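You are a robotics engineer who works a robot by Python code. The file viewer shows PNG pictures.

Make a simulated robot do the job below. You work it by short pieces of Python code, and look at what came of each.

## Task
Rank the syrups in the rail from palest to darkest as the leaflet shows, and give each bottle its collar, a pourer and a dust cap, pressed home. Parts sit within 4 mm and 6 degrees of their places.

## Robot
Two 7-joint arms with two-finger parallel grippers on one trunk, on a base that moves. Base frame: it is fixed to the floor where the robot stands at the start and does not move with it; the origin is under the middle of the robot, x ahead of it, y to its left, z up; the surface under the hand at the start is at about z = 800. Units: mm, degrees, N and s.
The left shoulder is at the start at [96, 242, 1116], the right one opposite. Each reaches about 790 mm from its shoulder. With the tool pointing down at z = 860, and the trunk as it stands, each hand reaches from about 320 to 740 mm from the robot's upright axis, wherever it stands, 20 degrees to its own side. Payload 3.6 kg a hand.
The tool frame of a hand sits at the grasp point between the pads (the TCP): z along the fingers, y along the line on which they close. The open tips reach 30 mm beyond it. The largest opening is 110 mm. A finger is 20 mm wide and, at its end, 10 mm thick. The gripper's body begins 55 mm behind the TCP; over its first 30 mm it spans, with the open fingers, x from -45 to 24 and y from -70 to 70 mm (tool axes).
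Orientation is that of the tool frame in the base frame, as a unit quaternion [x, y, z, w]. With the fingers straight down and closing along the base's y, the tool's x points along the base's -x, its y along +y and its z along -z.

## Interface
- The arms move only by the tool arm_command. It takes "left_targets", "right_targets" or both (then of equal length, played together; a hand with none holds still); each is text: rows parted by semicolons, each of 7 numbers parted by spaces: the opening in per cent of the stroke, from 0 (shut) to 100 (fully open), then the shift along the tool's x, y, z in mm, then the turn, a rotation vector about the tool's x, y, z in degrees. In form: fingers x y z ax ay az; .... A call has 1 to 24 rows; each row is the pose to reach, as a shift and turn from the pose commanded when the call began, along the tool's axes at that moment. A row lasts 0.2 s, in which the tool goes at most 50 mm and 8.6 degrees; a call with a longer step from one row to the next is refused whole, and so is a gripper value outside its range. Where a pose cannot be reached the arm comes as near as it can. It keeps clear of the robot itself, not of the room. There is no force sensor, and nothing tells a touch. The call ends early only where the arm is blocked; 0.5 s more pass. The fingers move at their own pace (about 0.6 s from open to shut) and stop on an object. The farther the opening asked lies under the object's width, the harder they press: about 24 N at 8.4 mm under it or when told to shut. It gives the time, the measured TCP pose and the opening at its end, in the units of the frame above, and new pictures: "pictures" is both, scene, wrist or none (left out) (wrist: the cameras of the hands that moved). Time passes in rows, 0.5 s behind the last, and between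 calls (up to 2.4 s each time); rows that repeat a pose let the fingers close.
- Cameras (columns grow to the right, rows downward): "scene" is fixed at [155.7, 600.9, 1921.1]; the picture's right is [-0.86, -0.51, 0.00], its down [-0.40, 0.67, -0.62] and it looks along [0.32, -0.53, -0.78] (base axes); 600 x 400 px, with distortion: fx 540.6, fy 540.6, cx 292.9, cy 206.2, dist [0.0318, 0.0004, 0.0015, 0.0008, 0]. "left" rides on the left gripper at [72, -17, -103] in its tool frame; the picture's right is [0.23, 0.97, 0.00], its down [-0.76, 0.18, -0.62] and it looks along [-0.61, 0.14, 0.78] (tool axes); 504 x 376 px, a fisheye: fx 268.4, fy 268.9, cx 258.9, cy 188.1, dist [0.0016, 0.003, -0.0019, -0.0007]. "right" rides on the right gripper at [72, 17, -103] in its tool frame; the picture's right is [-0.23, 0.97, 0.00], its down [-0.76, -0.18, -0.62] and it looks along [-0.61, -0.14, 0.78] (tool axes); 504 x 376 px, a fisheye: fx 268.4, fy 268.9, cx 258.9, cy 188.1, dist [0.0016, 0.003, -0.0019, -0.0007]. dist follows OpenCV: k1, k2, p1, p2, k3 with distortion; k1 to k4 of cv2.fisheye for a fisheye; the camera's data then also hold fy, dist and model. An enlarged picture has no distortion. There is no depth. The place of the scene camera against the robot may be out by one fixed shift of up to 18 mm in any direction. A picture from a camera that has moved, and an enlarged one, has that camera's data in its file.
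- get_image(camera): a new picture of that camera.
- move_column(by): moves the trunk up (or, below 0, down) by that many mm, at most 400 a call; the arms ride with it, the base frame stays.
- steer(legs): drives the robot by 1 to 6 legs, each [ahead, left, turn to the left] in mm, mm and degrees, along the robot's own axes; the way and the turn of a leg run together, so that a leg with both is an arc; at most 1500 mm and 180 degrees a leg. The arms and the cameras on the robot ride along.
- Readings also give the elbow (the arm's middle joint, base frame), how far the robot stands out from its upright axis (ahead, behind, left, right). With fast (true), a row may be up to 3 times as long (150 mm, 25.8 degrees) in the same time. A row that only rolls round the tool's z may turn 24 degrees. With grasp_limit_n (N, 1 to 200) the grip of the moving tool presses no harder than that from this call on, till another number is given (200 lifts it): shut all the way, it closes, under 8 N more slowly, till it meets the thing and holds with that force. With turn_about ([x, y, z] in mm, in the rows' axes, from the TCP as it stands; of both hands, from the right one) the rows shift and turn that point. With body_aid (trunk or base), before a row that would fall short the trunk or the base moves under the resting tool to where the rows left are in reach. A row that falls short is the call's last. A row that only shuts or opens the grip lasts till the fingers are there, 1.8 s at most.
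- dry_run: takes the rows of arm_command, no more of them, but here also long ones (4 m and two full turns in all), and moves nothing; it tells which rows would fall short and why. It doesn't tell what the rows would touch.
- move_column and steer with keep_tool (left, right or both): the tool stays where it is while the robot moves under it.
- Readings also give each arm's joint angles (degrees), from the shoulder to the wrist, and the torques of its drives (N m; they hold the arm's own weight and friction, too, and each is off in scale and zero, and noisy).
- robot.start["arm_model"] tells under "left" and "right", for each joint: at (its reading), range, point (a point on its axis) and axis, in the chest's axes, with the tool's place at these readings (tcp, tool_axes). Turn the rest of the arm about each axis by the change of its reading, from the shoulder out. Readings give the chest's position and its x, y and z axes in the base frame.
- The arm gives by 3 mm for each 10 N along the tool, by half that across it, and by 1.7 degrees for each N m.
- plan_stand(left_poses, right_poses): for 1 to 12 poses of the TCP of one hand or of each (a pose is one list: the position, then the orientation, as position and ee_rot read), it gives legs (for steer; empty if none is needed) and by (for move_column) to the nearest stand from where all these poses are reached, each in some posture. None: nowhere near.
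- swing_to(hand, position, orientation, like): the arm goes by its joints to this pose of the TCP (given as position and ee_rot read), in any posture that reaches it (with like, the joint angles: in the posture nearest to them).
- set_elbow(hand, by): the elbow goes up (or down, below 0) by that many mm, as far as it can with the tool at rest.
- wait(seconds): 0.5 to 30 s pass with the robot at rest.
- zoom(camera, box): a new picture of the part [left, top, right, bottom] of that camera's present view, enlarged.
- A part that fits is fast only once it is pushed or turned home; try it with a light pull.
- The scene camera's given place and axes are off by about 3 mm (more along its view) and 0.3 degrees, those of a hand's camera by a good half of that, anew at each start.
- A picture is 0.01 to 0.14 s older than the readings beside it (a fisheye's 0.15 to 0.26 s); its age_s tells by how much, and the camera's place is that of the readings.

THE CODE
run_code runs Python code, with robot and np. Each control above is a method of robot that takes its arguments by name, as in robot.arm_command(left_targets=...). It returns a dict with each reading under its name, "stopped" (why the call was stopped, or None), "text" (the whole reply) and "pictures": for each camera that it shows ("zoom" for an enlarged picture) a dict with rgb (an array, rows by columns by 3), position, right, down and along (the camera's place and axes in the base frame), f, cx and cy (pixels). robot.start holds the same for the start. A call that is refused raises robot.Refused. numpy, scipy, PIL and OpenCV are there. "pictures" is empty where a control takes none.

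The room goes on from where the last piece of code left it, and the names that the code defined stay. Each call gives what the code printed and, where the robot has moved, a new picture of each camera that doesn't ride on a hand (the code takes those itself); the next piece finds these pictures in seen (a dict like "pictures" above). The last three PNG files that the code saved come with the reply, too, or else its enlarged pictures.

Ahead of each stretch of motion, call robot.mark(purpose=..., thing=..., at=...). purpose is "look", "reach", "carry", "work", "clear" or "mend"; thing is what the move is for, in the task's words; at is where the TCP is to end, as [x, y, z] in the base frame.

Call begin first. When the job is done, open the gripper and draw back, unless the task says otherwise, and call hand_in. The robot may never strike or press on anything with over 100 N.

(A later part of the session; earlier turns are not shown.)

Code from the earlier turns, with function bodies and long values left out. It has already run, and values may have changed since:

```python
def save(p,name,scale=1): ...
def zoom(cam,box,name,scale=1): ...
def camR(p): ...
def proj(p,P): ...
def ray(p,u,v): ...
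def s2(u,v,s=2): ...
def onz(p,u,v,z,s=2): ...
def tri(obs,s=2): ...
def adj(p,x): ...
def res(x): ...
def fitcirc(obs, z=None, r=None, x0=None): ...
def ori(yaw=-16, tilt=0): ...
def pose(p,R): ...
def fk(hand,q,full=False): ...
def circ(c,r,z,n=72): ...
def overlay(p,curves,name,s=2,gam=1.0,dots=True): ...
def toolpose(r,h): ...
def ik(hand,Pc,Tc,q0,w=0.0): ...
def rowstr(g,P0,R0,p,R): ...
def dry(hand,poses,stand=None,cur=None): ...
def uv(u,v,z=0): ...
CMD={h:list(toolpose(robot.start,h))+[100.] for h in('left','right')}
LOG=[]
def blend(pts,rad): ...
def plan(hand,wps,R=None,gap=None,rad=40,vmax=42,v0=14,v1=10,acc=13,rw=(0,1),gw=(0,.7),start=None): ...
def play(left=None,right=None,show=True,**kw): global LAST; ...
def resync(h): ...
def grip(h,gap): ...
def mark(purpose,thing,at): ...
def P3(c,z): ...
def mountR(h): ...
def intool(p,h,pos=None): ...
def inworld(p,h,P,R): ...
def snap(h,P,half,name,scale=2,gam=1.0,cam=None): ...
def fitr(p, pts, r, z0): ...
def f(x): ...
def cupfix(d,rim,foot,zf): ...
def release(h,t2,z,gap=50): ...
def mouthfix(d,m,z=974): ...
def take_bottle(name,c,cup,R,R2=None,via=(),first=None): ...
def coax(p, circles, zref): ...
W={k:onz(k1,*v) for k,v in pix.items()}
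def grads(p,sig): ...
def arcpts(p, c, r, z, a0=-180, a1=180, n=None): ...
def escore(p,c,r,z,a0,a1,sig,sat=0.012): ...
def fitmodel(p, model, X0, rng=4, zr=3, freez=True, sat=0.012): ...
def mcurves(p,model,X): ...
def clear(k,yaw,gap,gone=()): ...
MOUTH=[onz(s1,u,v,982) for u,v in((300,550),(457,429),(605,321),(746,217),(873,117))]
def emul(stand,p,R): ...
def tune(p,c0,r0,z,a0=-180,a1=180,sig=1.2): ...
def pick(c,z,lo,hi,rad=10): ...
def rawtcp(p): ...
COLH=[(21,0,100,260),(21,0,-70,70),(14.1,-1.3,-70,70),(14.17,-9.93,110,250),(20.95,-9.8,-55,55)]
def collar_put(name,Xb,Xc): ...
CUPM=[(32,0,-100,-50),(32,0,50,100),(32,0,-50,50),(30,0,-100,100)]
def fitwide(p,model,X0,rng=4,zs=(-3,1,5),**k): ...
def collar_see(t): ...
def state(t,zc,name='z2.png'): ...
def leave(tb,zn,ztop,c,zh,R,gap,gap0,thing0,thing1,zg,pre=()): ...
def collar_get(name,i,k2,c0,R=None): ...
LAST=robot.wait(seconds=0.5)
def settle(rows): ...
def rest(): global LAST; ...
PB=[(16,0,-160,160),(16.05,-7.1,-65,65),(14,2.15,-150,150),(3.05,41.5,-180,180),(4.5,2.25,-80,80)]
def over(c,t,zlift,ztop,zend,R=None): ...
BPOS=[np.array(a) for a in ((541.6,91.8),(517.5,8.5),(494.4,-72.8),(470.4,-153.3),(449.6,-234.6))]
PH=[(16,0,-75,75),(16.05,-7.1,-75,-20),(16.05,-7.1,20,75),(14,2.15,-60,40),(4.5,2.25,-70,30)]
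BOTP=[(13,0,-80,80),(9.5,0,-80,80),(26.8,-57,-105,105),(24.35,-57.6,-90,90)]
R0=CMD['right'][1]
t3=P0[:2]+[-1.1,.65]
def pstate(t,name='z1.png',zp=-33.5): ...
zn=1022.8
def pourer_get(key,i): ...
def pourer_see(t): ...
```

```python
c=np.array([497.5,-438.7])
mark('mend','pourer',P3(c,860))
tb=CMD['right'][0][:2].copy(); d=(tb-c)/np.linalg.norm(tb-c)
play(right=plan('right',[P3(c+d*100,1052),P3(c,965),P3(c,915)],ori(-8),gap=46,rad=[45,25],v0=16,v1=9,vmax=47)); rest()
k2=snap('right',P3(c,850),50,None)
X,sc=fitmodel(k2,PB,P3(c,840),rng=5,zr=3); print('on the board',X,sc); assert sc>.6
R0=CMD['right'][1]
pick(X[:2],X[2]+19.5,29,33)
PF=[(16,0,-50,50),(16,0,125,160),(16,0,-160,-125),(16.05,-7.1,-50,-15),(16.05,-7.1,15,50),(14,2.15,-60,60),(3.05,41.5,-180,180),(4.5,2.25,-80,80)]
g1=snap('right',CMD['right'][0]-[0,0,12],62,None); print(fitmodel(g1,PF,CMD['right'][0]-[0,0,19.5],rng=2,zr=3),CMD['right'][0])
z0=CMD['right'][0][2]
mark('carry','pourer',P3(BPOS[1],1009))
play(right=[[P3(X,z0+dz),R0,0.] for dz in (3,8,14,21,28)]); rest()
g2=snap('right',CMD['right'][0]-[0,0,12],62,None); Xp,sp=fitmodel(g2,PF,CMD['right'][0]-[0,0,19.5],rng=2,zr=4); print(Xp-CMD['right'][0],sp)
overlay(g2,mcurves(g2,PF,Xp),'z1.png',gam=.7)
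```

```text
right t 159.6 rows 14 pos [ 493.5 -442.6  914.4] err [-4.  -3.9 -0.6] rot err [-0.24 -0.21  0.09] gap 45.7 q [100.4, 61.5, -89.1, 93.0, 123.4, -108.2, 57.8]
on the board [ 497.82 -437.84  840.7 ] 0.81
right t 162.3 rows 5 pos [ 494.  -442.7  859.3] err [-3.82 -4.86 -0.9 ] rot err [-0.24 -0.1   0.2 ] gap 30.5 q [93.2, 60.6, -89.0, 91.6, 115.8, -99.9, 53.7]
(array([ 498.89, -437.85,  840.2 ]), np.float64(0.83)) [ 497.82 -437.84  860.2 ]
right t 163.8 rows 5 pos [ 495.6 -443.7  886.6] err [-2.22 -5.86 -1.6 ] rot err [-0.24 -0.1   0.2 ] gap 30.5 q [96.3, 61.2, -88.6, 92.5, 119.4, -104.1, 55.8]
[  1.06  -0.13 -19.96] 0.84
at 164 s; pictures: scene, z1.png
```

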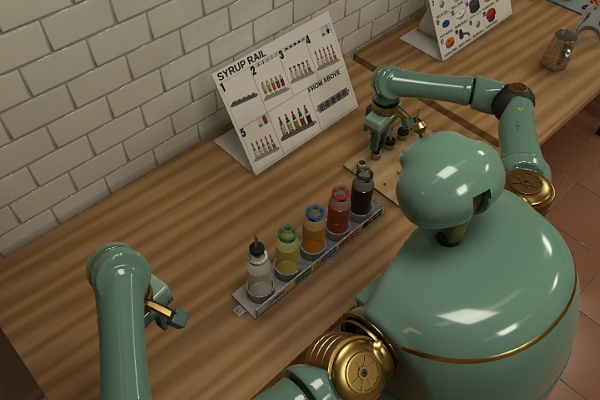

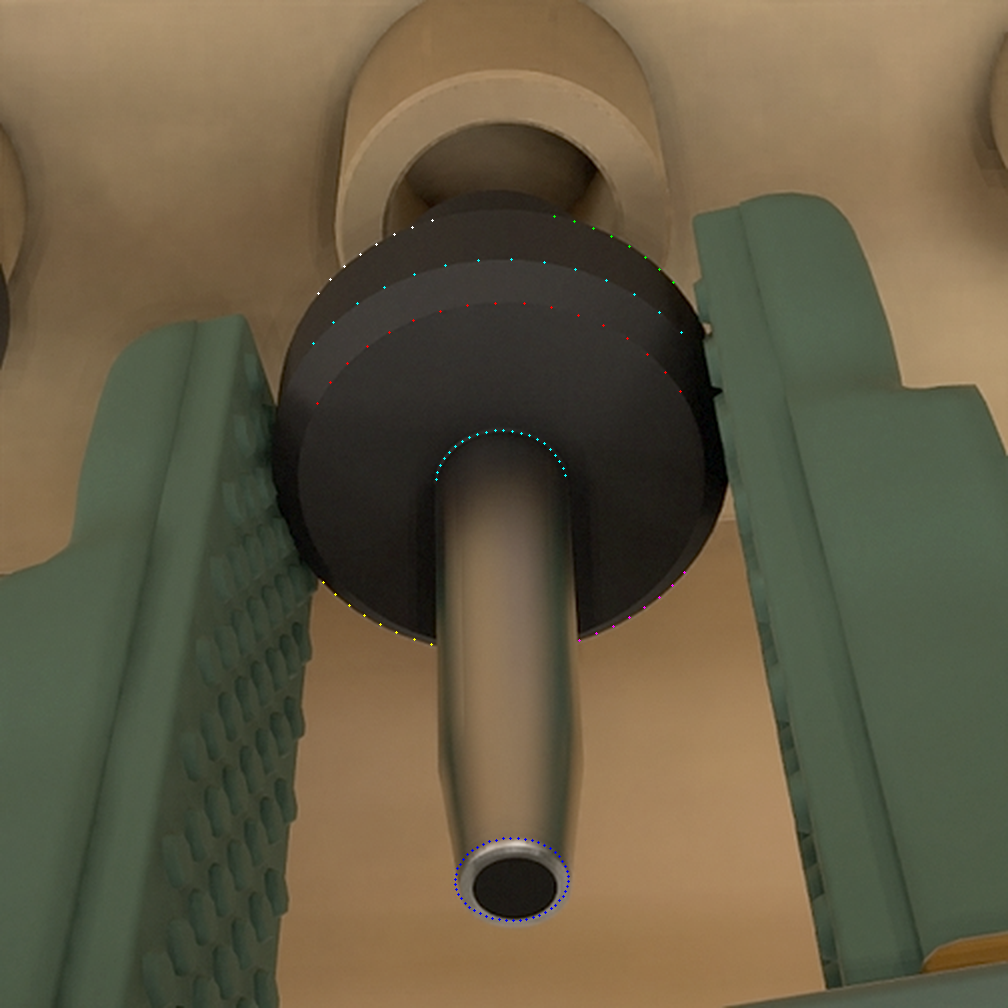

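```python
PFL=[(16,0,-50,50),(16,0,125,160),(16,0,-160,-125),(16.05,-7.1,-50,-15),(16.05,-7.1,15,50),(14,2.15,-60,60),(4.5,2.25,-80,80)]
def pourer_see(t):
    P0=CMD['right'][0]
    h1=snap('right',P3(t,P0[2]-50),70,None); hb=snap('right',P0+[0,0,5],55,None)
    Xp,sp=fitmodel(h1,PFL,P0-[0,0,20],rng=2.5,zr=2.5); Xb,sb=fitwide(h1,BOTP,P3(t,981.5),rng=5,zs=(-1.5,1.5))
    Xt,st=fitmodel(hb,[(3.05,0,-180,180),(2.35,0,-180,180)],Xp+[0,0,41.5],rng=2,freez=False)
    Xk,sk=fitmodel(h1,[(21,0,-110,110),(14.1,-1.3,-70,70),(20.95,-9.8,-55,55)],P3(Xb,Xb[2]-22.2),rng=3,zr=3)
    Xe=Xp-(Xt-Xp)*27/41.5
    print('pourer',Xp-P0,sp,'tip-flange',(Xt-Xp)[:2],st,'bottle',Xb,sb,'collar',Xk,sk,'shift flange',(Xb-Xp)[:2],'shift plug end',(Xb-Xe)[:2])
    overlay(h1,mcurves(h1,BOTP,Xb)+mcurves(h1,PFL,Xp),'z1.png',gam=.7)
    return Xb,Xp,Xt
BPOS[1]=np.array([518.0,9.8]); t=BPOS[1]-[1,0]
play(right=over(X,t,925,1056,1039)); rest()
Xb,Xp,Xt=pourer_see(t)
```

```text
right t 167.9 rows 16 pos [ 514.1    5.6 1036.9] err [-2.9 -4.2 -2.1] rot err [-0.24 -0.1   0.2 ] gap 30.5 q [123.5, 2.7, -92.6, 91.7, 144.9, -106.9, 113.8]
pourer [  0.72   0.   -19.32] 0.84 tip-flange [ 0.39 -0.04] 0.91 bottle [518.42   9.62 984.1 ] 0.7 collar [518.18   9.08 962.66] 0.9 shift flange [ 0.7  -0.18] shift plug end [ 0.95 -0.21]
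at 168 s; pictures: scene, z1.png
```

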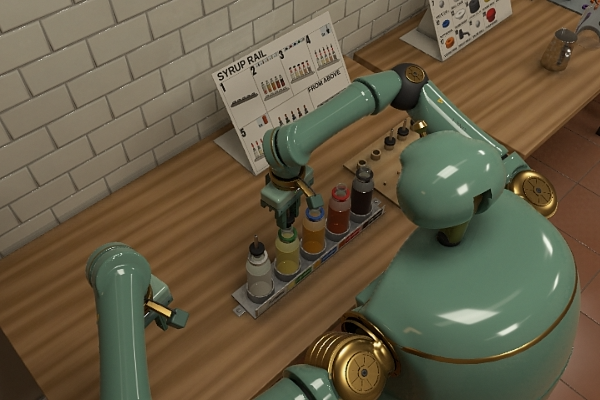

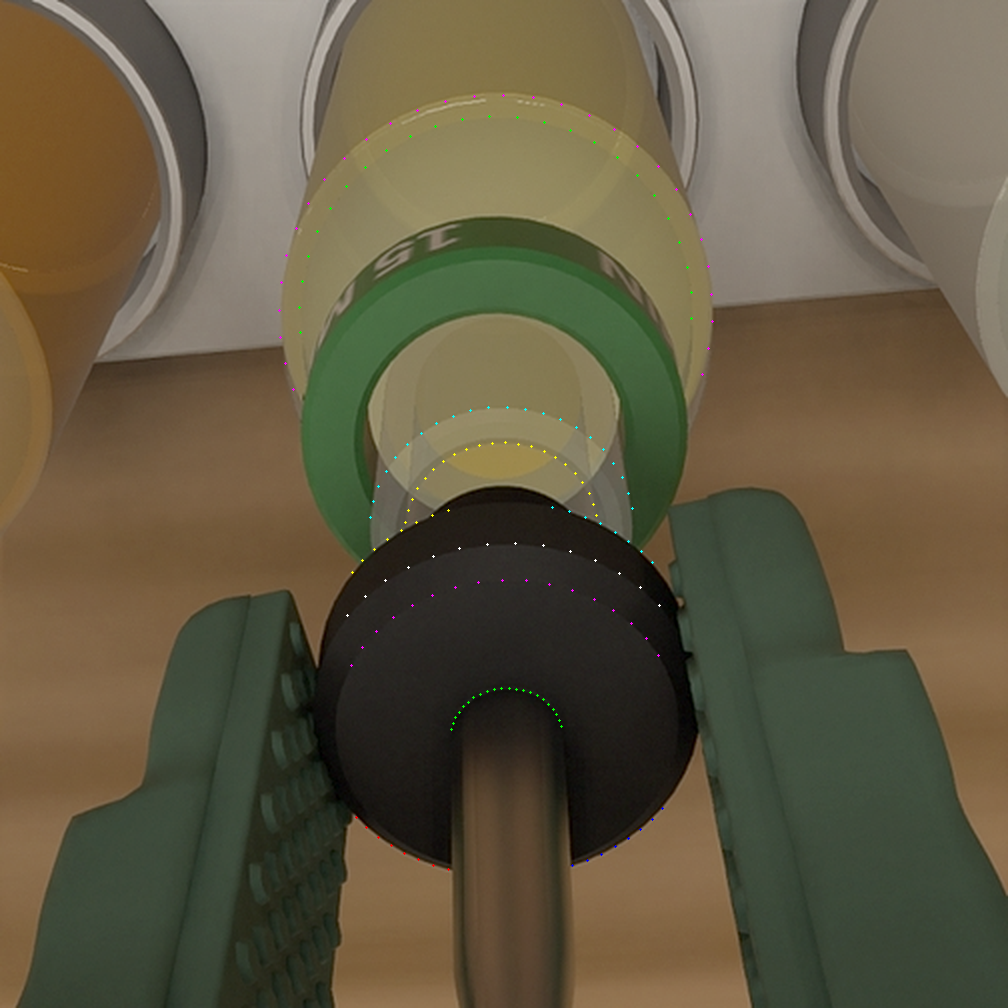

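```python
def pstate(t,name='z1.png',zp=-19.0):
    P0=CMD['right'][0]
    h=snap('right',P3(t,P0[2]-45),66,None); hh=snap('right',P3(t,850),45,None)
    Xp,sp=fitwide(h,PFL,P0+[0,0,zp],rng=2,zs=(0,3.5))
    Xl,sl=fitwide(h,[(26.8,-57,-105,105),(24.35,-57.6,-90,90)],P3(t,Xp[2]-9),rng=2.5,zs=(-6,-2.5,1))
    Xk,sk=fitwide(h,[(21,0,-80,80),(20.95,-9.8,-55,55),(14.1,-1.3,-50,50)],P3(t,Xl[2]-22.2),rng=2.5,zs=(0,))
    Xr,sr=fitwide(hh,CUPM,P3(t,842),rng=2.5,zs=(-3,0,3))
    lift=Xl[2]-Xr[2]-141.3
    print('pourer',Xp-P0,sp,'mouth(liq)',Xl,sl,'mouth(collar)',Xk+[0,0,22.2],sk,'rim',Xr,sr)
    print('  flange gap',round(Xp[2]-7.2-Xl[2],1),round(Xp[2]-7.2-Xk[2]-22.2,1),'bottle lift',round(lift,1),'hand over aim',round(840.5-Xr[2],1),LAST['right_joint torques'])
    overlay(h,mcurves(h,PFL,Xp)+mcurves(h,BOTP[2:],Xl)+mcurves(h,COLH[1:2],Xk),name,gam=.7)
    return P0[2]-(Xl[2]-982.0)
def pourer_put(Xb,Xp,Xt,push=8.5):
    P0=CMD['right'][0]; R0=CMD['right'][1]
    sh=(Xb-(Xp-(Xt-Xp)*.3))[:2]; assert np.linalg.norm(sh)<5
    t=P0[:2]+sh; zn=.5*(Xb[2]+982.3)+8.0+(P0[2]-Xp[2])
    mark('work','pourer',P3(t,zn))
    rows=[[P3(t,P0[2]-4),R0,0.]]
    rows+=plan('right',[P3(t,zn-push)],v0=4,v1=2.5,acc=2,vmax=8,start=rows[-1])
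    rows+=[[P3(t,z),R0,0.] for z in (zn-push,zn-2,zn+3,zn+5.5)]
    play(right=rows); rest(); print('zn',zn)
    return t,pstate(t)
t3,zn=pourer_put(Xb,Xp,Xt); print(zn)
s3_=snap('scene',P3((MOUTH[0]+MOUTH[1])/2,990),30,'z3.png',gam=.6)
```

```text
right t 171.2 rows 12 pos [ 516.1    7.4 1012.4] err [-1.72 -2.2  -3.62] rot err [-0.24 -0.1   0.2 ] gap 30.5 q [120.7, 2.4, -94.1, 92.5, 140.9, -104.3, 113.3]
zn 1010.5182987102545
pourer [  1.21  -0.21 -20.18] 0.83 mouth(liq) [518.07   9.57 987.77] 0.66 mouth(collar) [517.22   9.17 990.75] 0.89 rim [516.98  10.06 843.19] 0.93
  flange gap 0.9 -2.1 bottle lift 3.3 hand over aim -2.7 [14.75, 2.58, 9.4, -2.99, -0.04, 0.21, -0.04]
1010.2472074419851
at 172 s; pictures: scene, z1.png, z3.png
```

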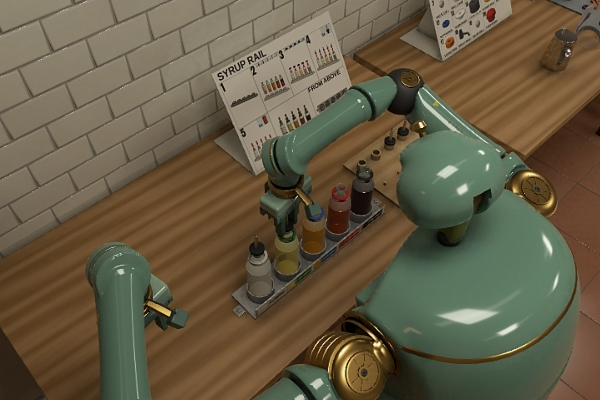

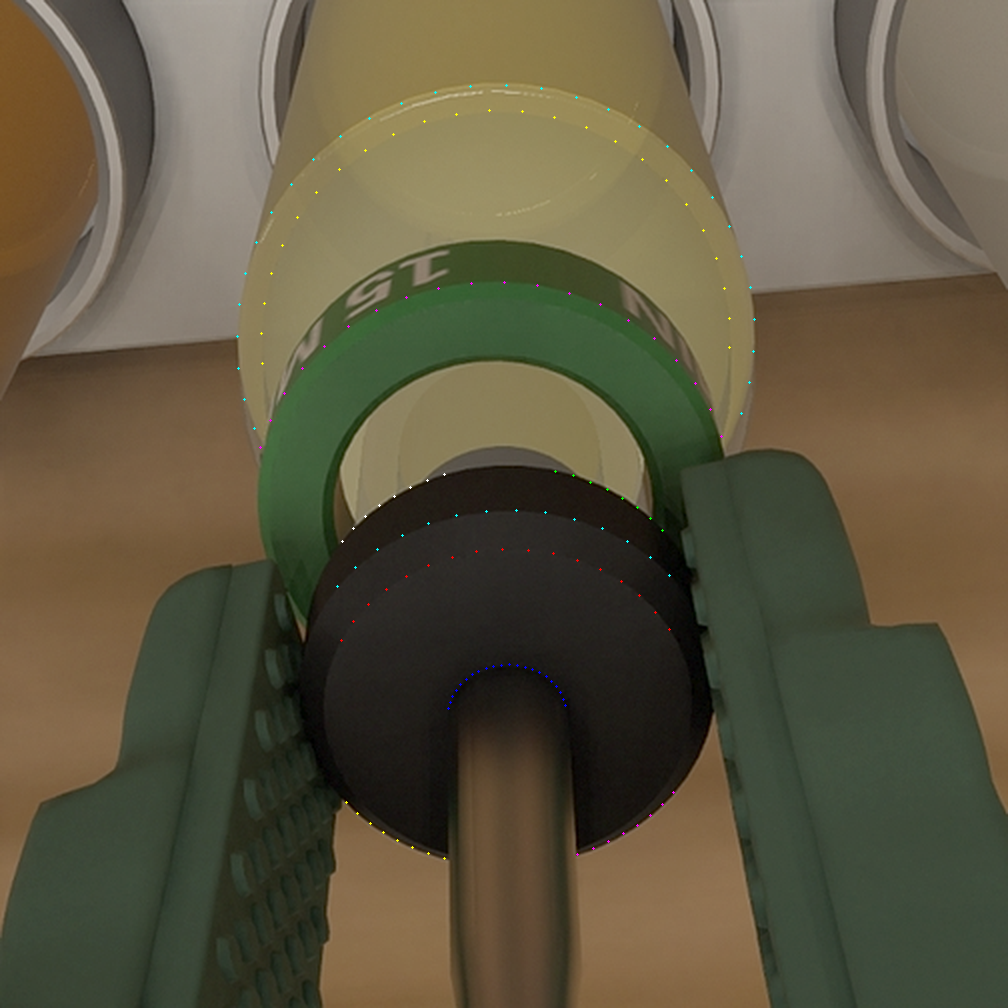

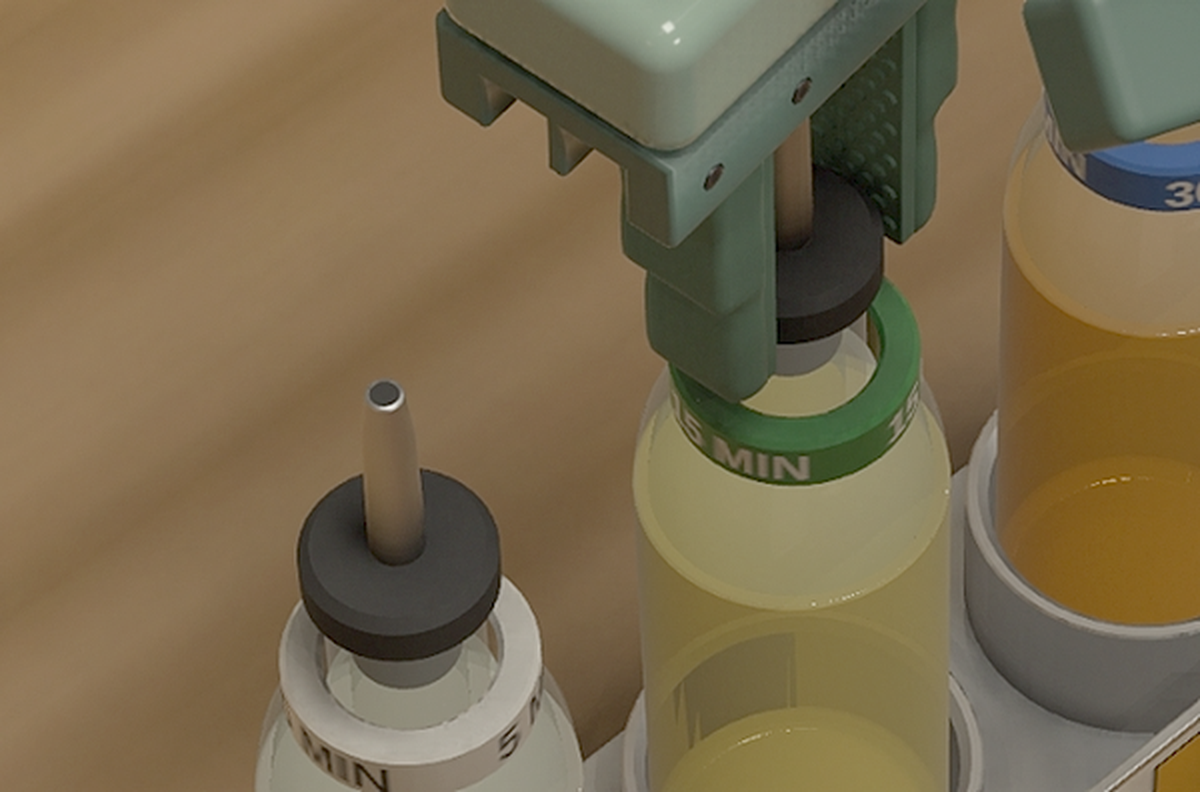

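```python
def pourer_get(i):
    c=CMD['right'][0][:2]; R0=CMD['right'][1]
    k2=snap('right',P3(c,850),50,None)
    X,sc=fitmodel(k2,PB,P3(c,840),rng=6,zr=3); print('on the board',X,sc); assert sc>.6
    overlay(k2,mcurves(k2,PB,X),'z2.png',gam=.7)
    pick(X[:2],.5*(X[2]+840.2)+19.5,29,33)
    t=BPOS[i]-[.7,0]; z0=CMD['right'][0][2]
    mark('carry','pourer',P3(t,1010))
    rows=[[P3(X,z0+dz),R0,0.] for dz in (3,8,14,21,29)]
    c=X[:2]; d=t-c; L=np.linalg.norm(d); d/=L; mid=c+d*min(np.linalg.norm(c-MOUTH[4][:2])-100,L-60,110)
    rows+=plan('right',[P3(c,925),P3(mid,1056),P3(t,1056),P3(t,1039)],rad=[25,40,14],v0=16,v1=8,vmax=46,start=rows[-1])
    play(right=rows); rest(); assert LAST['right_finger_gap']>28
    return pourer_see(t)
leave(t3,1010.2,1078,W['p3'][:2]+[1.2,.8],917,ori(-8),46,46,'pourer','pourer',860); rest()
Xb,Xp,Xt=pourer_get(2)
```

```text
right t 176.4 rows 14 pos [ 478.9 -496.5  915.3] err [-3.66 -2.63 -1.7 ] rot err [-0.23  0.02  0.2 ] gap 45.7 q [97.9, 64.9, -86.1, 86.8, 123.2, -109.3, 48.8]
on the board [ 483.29 -495.86  840.35] 0.81
right t 178.6 rows 5 pos [ 482.2 -498.5  861.4] err [-1.09 -2.64  1.63] rot err [-0.23  0.02  0.09] gap 30.5 q [90.8, 63.5, -85.9, 84.4, 116.3, -100.4, 43.7]
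right t 183.1 rows 20 pos [ 492.1  -77.  1037.2] err [-1.6 -4.2 -1.8] rot err [-0.23  0.02  0.09] gap 30.5 q [121.8, 18.0, -91.6, 104.9, 144.3, -109.2, 113.4]
pourer [ -1.37   0.2  -21.87] 0.83 tip-flange [ 0.37 -0.4 ] 0.91 bottle [493.65 -72.07 984.42] 0.74 collar [493.55 -72.77 963.47] 0.91 shift flange [1.31 0.53] shift plug end [1.55 0.27]
at 184 s; pictures: scene, z2.png, z1.png
```

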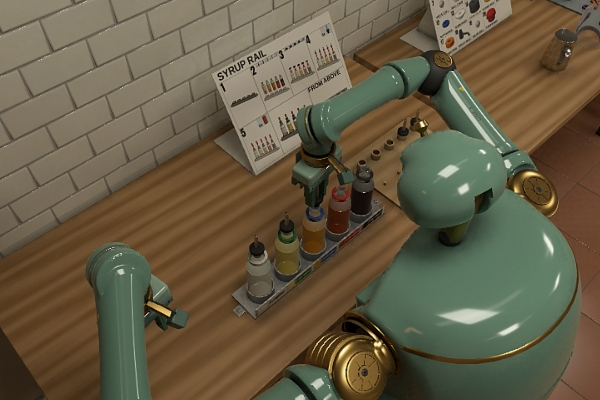

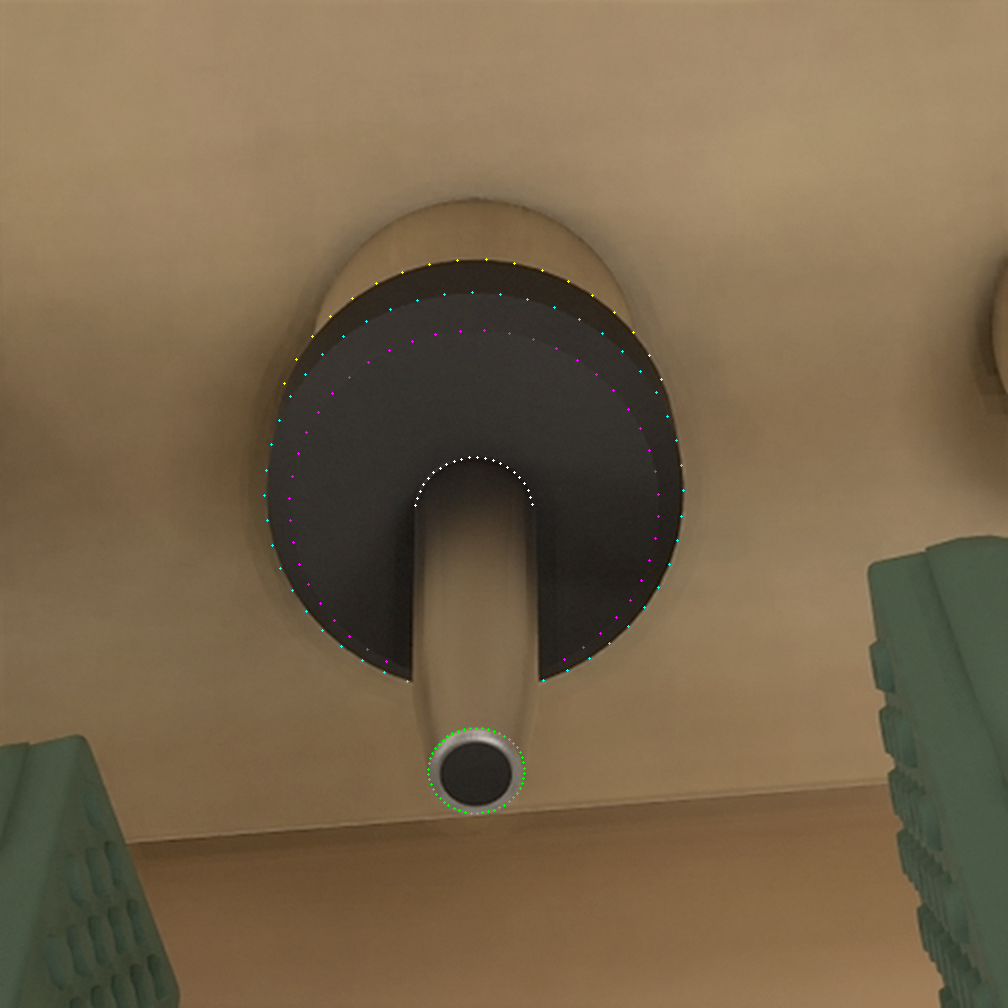

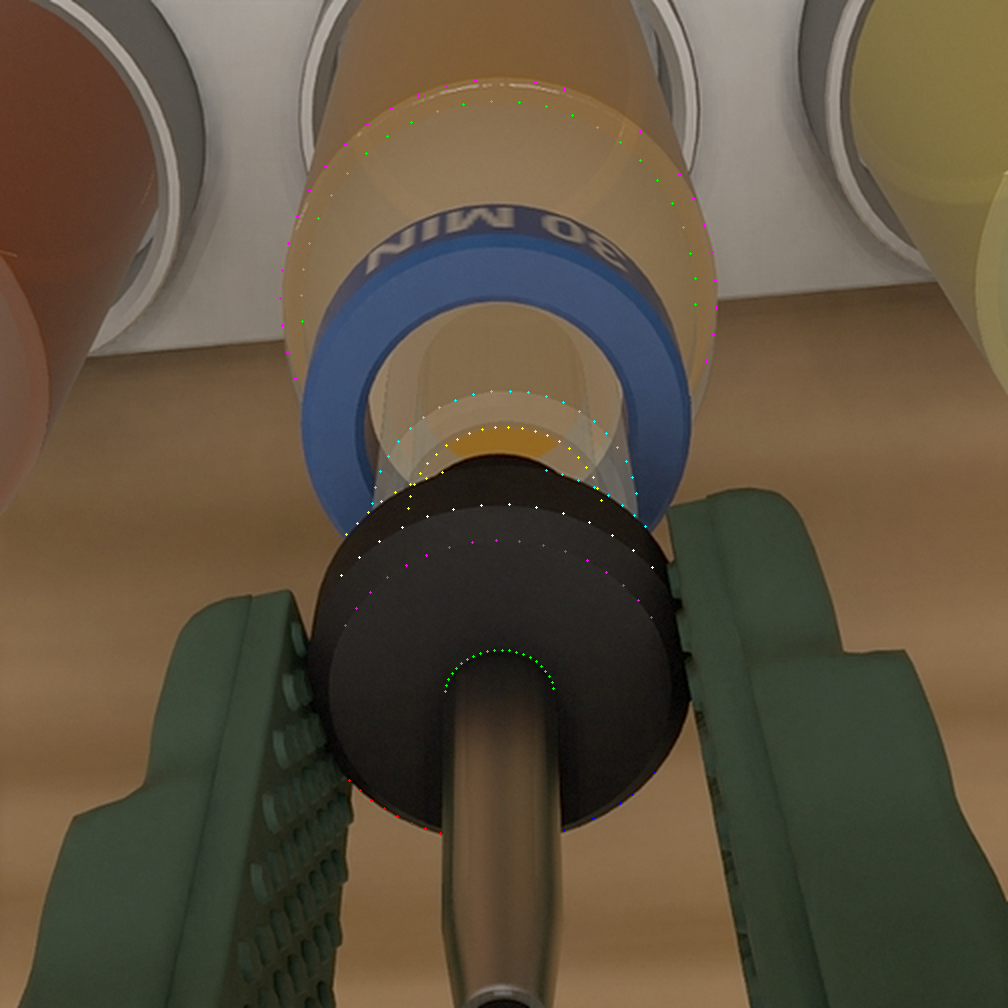

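```python
def pourer_put(Xb,Xp,Xt,push=8.5):
    P0=CMD['right'][0]; R0=CMD['right'][1]
    sh=(Xb-(Xp-(Xt-Xp)*.3))[:2]; assert np.linalg.norm(sh)<5
    t=P0[:2]+sh; zn=.5*(Xb[2]+982.3)+8.0+(P0[2]-Xp[2])
    mark('work','pourer',P3(t,zn))
    rows=[[P3(t,P0[2]-2),R0,0.]]
    rows+=plan('right',[P3(t,zn-push)],v0=4,v1=2.5,acc=2,vmax=8,start=rows[-1])
    rows+=[[P3(t,z),R0,0.] for z in (zn-push,zn-2,zn+3,zn+5.5)]
    play(right=rows); rest(); print('zn',zn)
    return t,pstate(t,zp=Xp[2]-P0[2])
t3,zn=pourer_put(Xb,Xp,Xt); print(zn)
s3_=snap('scene',P3((MOUTH[2]+MOUTH[1])/2,990),30,'z3.png',gam=.6)
```

```text
right t 186.3 rows 12 pos [ 493.4  -76.2 1016.9] err [-1.72 -3.81 -1.82] rot err [-0.12 -0.11  0.2 ] gap 30.5 q [119.6, 18.2, -92.7, 106.3, 140.6, -107.0, 113.2]
zn 1013.2248774307342
pourer [ -1.01   0.1  -22.4 ] 0.83 mouth(liq) [493.52 -72.05 987.82] 0.71 mouth(collar) [493.27 -72.62 990.82] 0.9 rim [494.42 -70.94 841.9 ] 0.91
  flange gap 1.3 -1.7 bottle lift 4.6 hand over aim -1.4 [14.89, 0.52, 9.5, -2.66, 0.03, 0.13, -0.04]
1012.901237965341
at 187 s; pictures: scene, z1.png, z3.png
```

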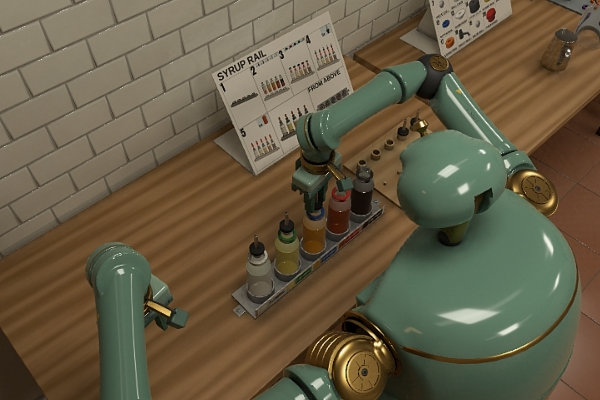

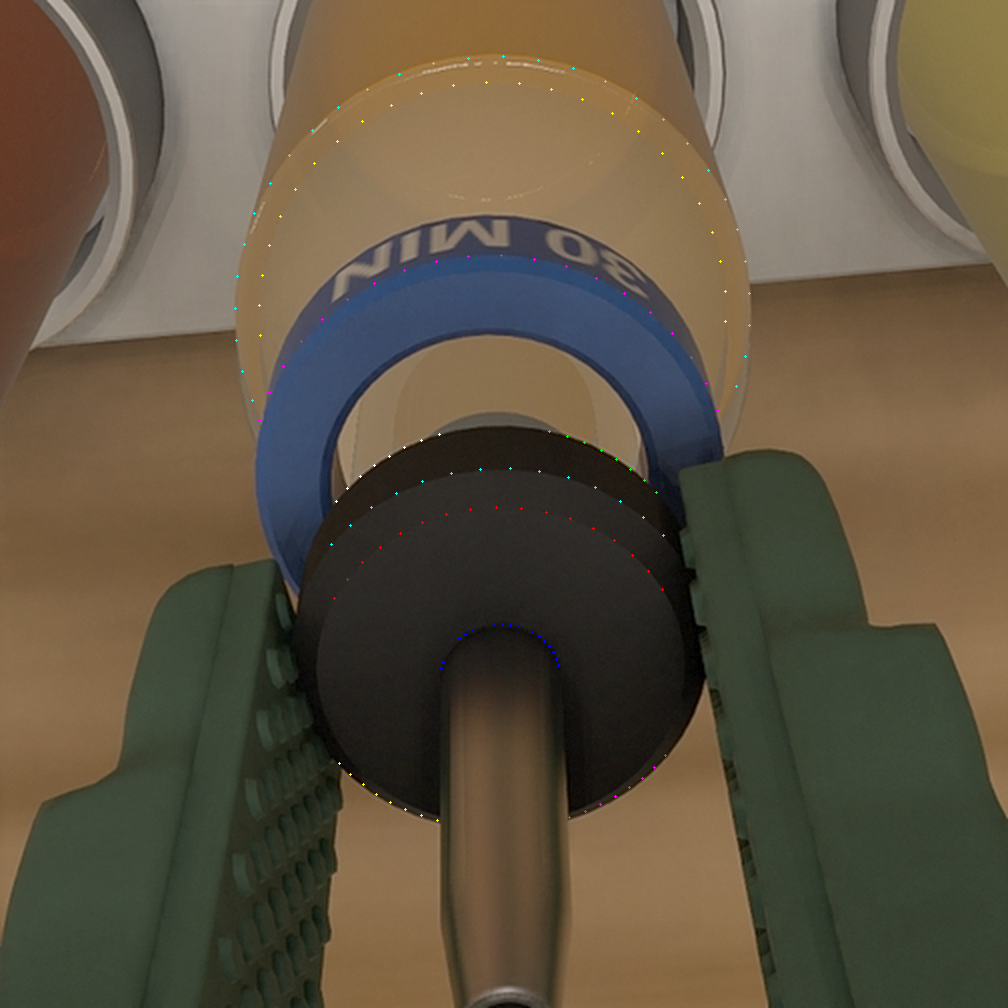

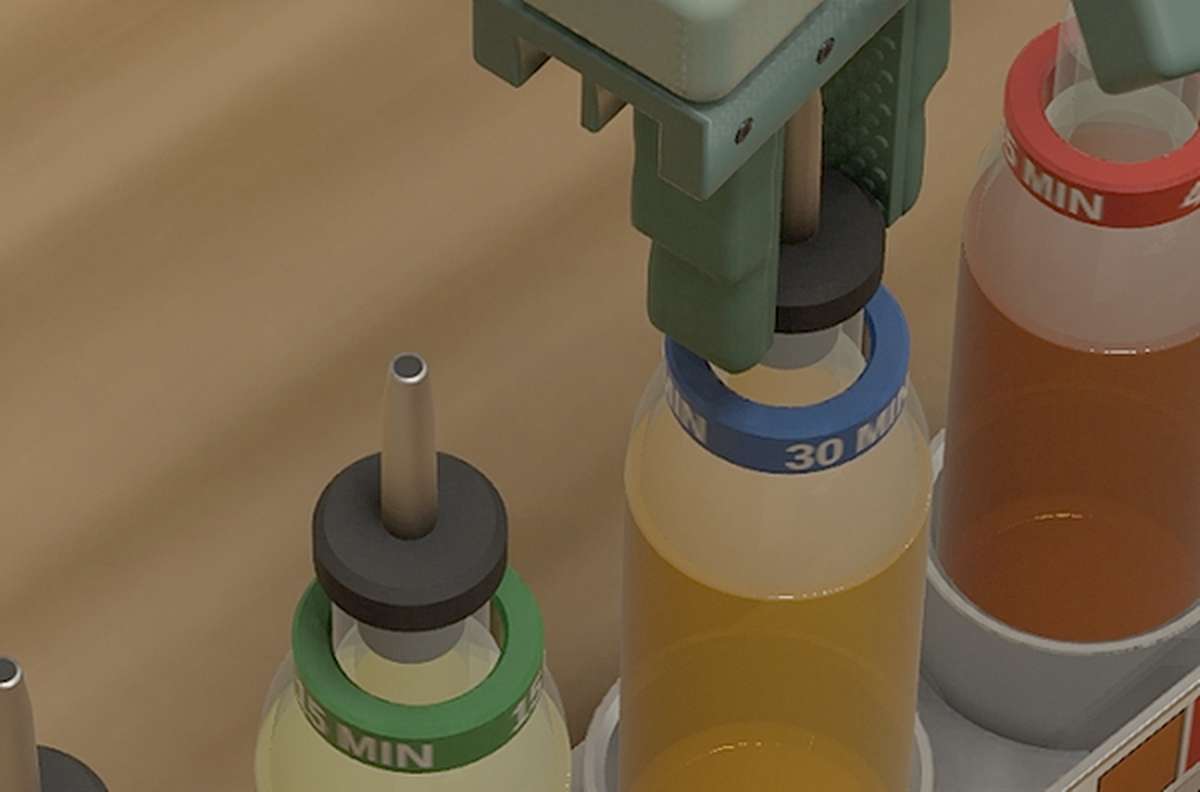

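```python
leave(t3,1013.0,1078,W['p4'][:2]+[1.5,0],917,ori(-8),46,46,'pourer','pourer',860); rest()
Xb,Xp,Xt=pourer_get(3)
```

```text
right t 191.7 rows 14 pos [ 461.8 -554.2  917.6] err [-5.27 -3.74  0.6 ] rot err [-0.34  0.02  0.09] gap 46.7 q [93.4, 66.6, -79.6, 77.7, 122.4, -111.8, 38.9]
on the board [ 468.38 -550.53  838.61] 0.8
right t 194.3 rows 6 pos [ 465.7 -554.4  858.7] err [-2.68 -3.87 -0.2 ] rot err [0.01 0.11 0.09] gap 30.8 q [86.0, 64.8, -79.3, 74.9, 116.1, -101.8, 33.1]
right t 198.5 rows 19 pos [ 467.5 -156.9 1038.4] err [-2.2 -3.6 -0.6] rot err [0.   0.   0.09] gap 30.8 q [120.7, 33.3, -90.3, 114.6, 145.4, -113.2, 110.5]
pourer [ -1.54   0.25 -19.94] 0.82 tip-flange [ 0.78 -0.13] 0.91 bottle [ 469.99 -154.26  982.38] 0.77 collar [ 470.61 -154.63  962.59] 0.88 shift flange [ 1.83 -1.21] shift plug end [ 2.34 -1.29]
at 199 s; pictures: scene, z2.png, z1.png
```

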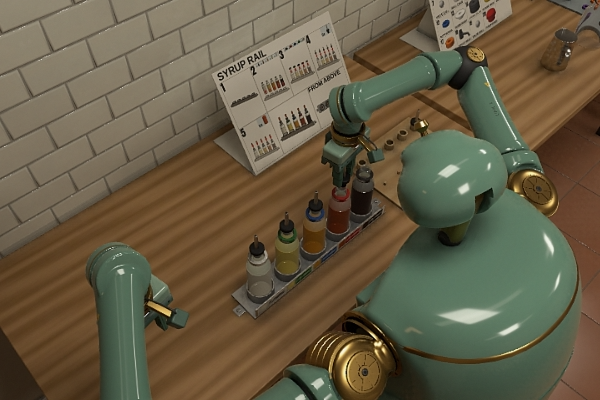

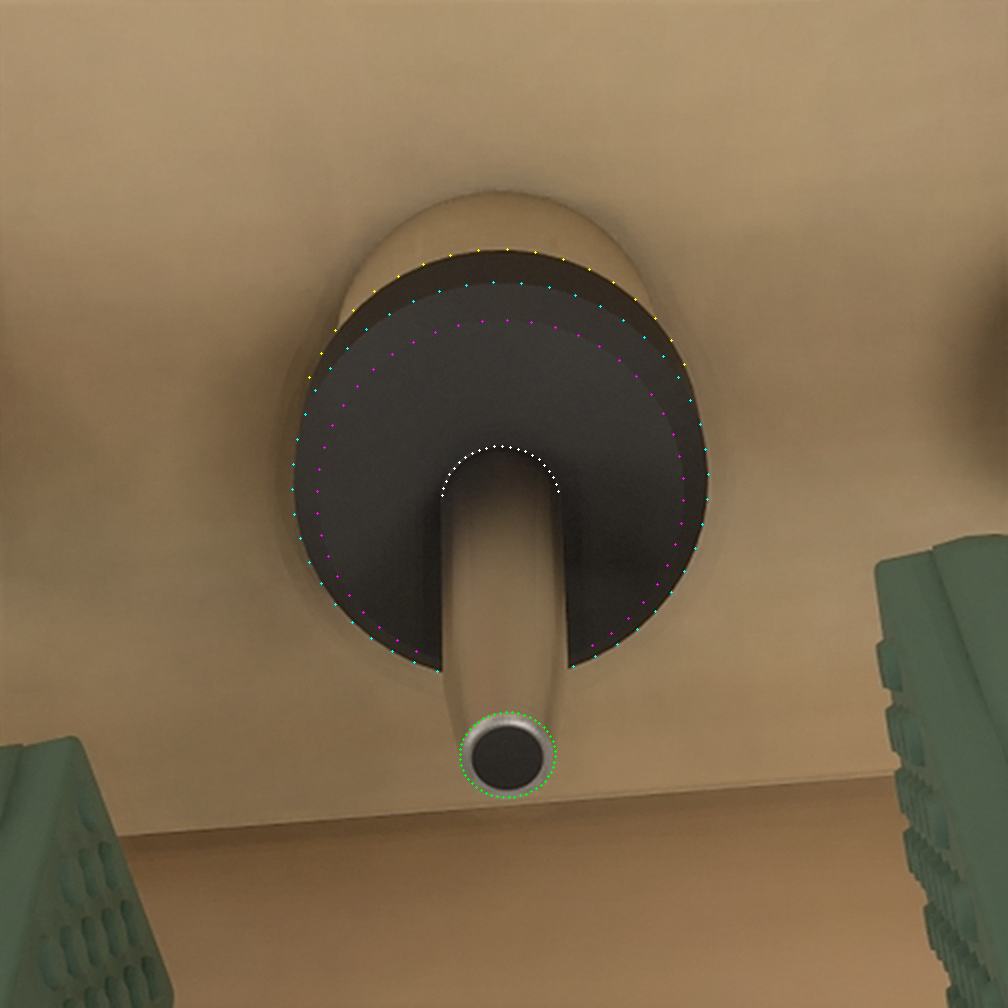

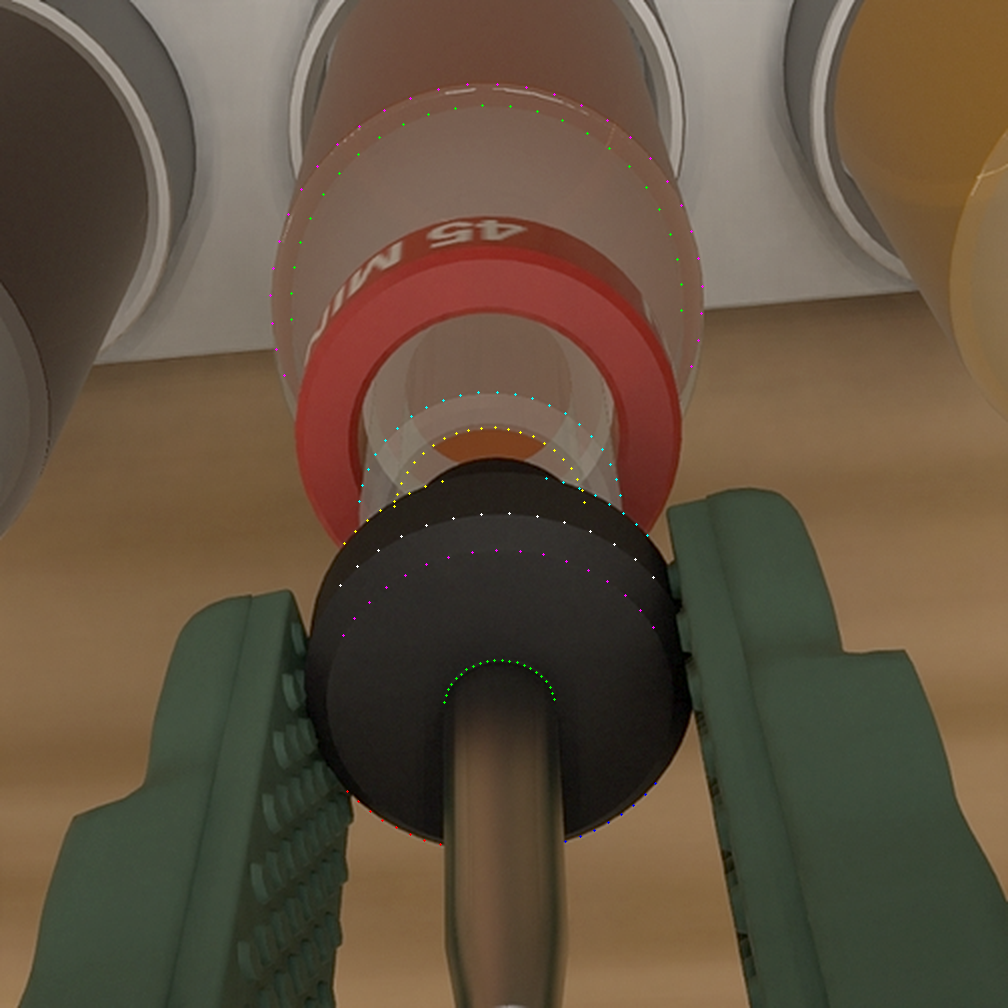

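```python
t3,zn=pourer_put(Xb,Xp,Xt); print(zn)
s3_=snap('scene',P3((MOUTH[2]+MOUTH[3])/2,990),30,'z3.png',gam=.6)
```

```text
right t 201.6 rows 12 pos [ 468.7 -158.2 1014.2] err [-3.06 -3.65 -1.58] rot err [ 0.2  -0.36  0.09] gap 30.8 q [117.5, 34.1, -91.1, 116.0, 140.4, -110.8, 109.7]
zn 1010.2830368981563
pourer [ -1.31   0.18 -20.12] 0.8 mouth(liq) [ 469.65 -154.37  986.6 ] 0.76 mouth(collar) [ 470.97 -154.13  987.39] 0.87 rim [ 469.98 -153.46  841.98] 0.91
  flange gap 1.9 1.1 bottle lift 3.3 hand over aim -1.5 [14.09, -0.64, 9.22, -2.71, 0.03, 0.03, -0.04]
1011.1823025100161
at 202 s; pictures: scene, z1.png, z3.png
```

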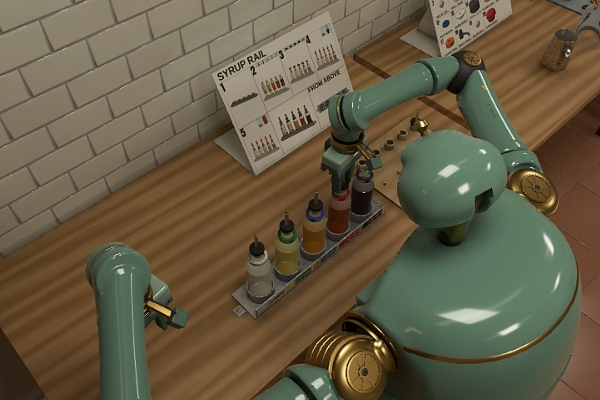

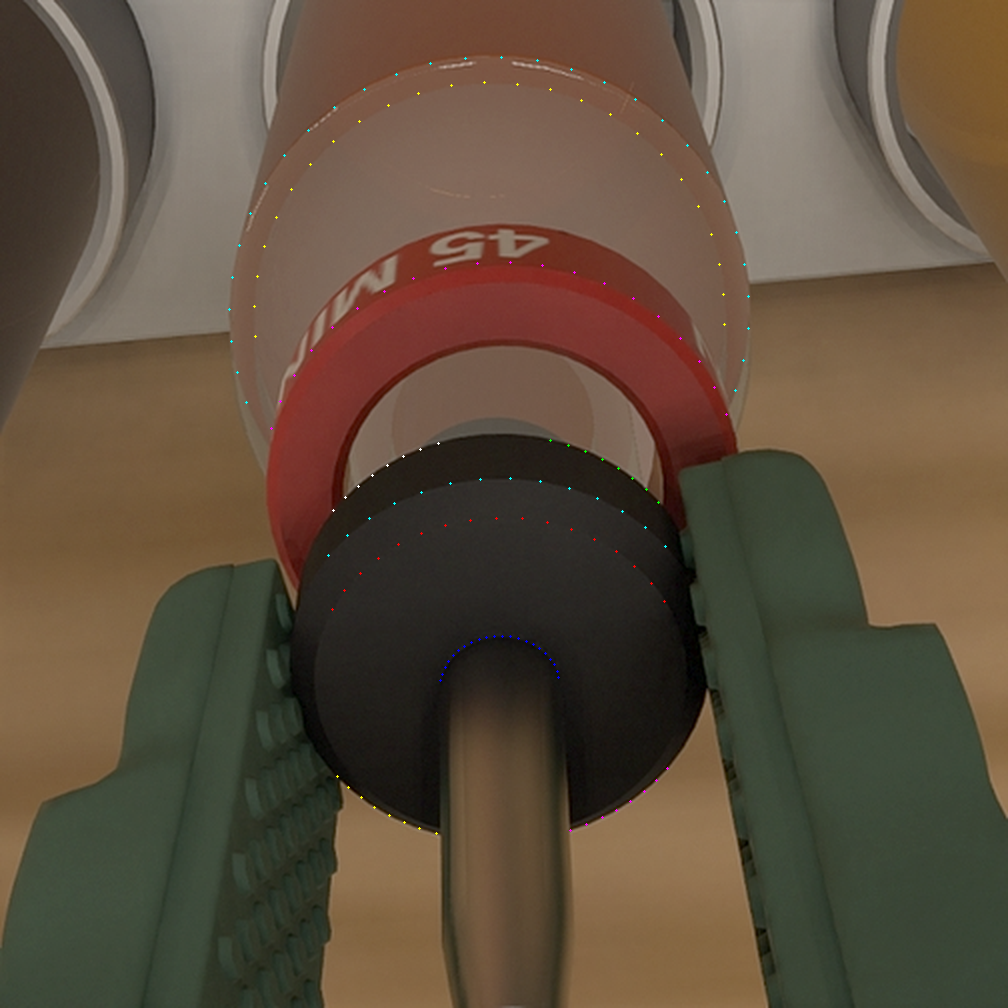

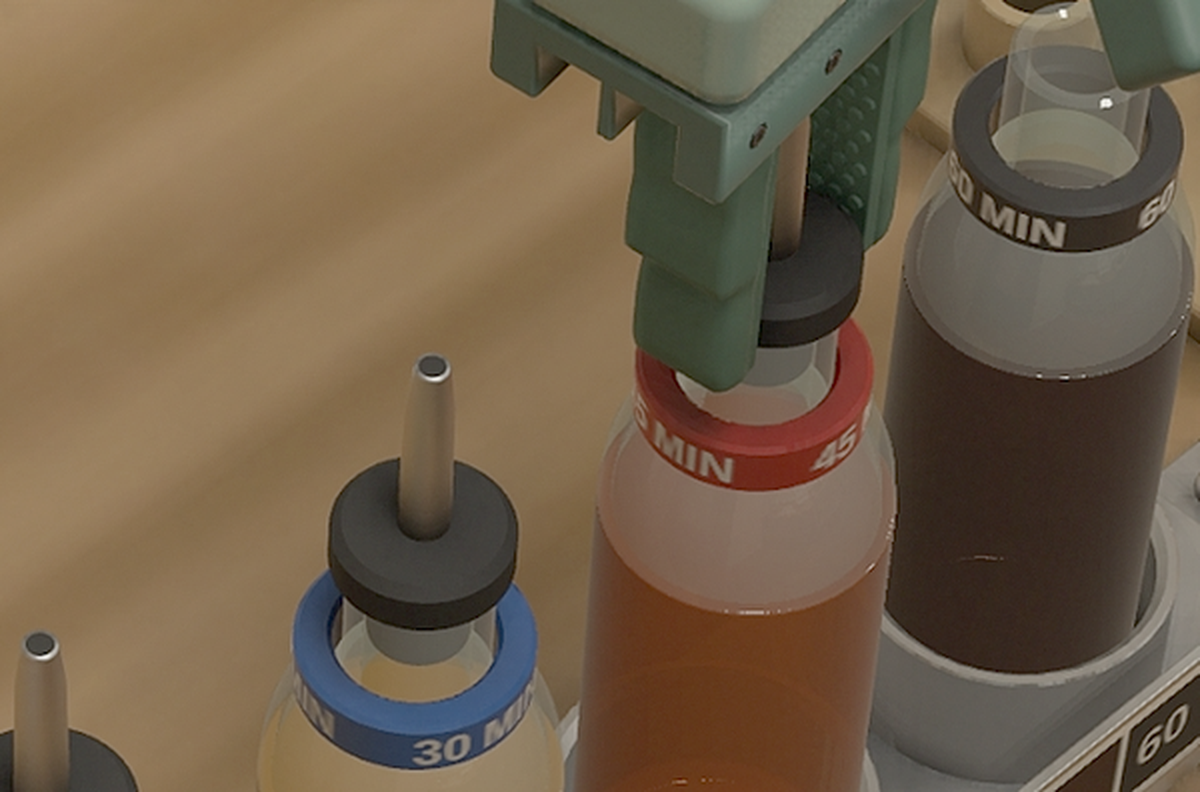

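```python
leave(t3,1011.0,1078,W['p5'][:2]+[1.8,0],917,ori(-8),46,46,'pourer','pourer',860); rest()
Xb,Xp,Xt=pourer_get(4)
```

```text
right t 206.7 rows 13 pos [ 447.7 -607.5  916.5] err [-3.95 -1.27 -0.5 ] rot err [-0.24 -0.1   0.09] gap 46.4 q [92.6, 66.4, -77.2, 66.4, 121.5, -112.1, 27.8]
on the board [ 451.62 -607.97  839.39] 0.79
right t 209.2 rows 5 pos [ 447.1 -610.8  859.9] err [-4.52 -2.83  0.6 ] rot err [ 0.21 -0.24  0.09] gap 30.6 q [85.1, 65.1, -76.7, 63.6, 116.6, -102.0, 21.3]
right t 213.3 rows 19 pos [ 446.8 -238.5 1036.8] err [-2.1 -3.9 -2.2] rot err [ 0.11 -0.12  0.09] gap 30.6 q [118.6, 48.5, -88.0, 119.5, 147.2, -119.6, 104.7]
pourer [ -0.08   0.02 -20.91] 0.85 tip-flange [ 0.7  -0.04] 0.9 bottle [ 449.24 -235.22  984.88] 0.8 collar [ 450.3  -236.01  963.61] 0.9 shift flange [ 0.42 -0.63] shift plug end [ 0.87 -0.66]
at 214 s; pictures: scene, z2.png, z1.png
```

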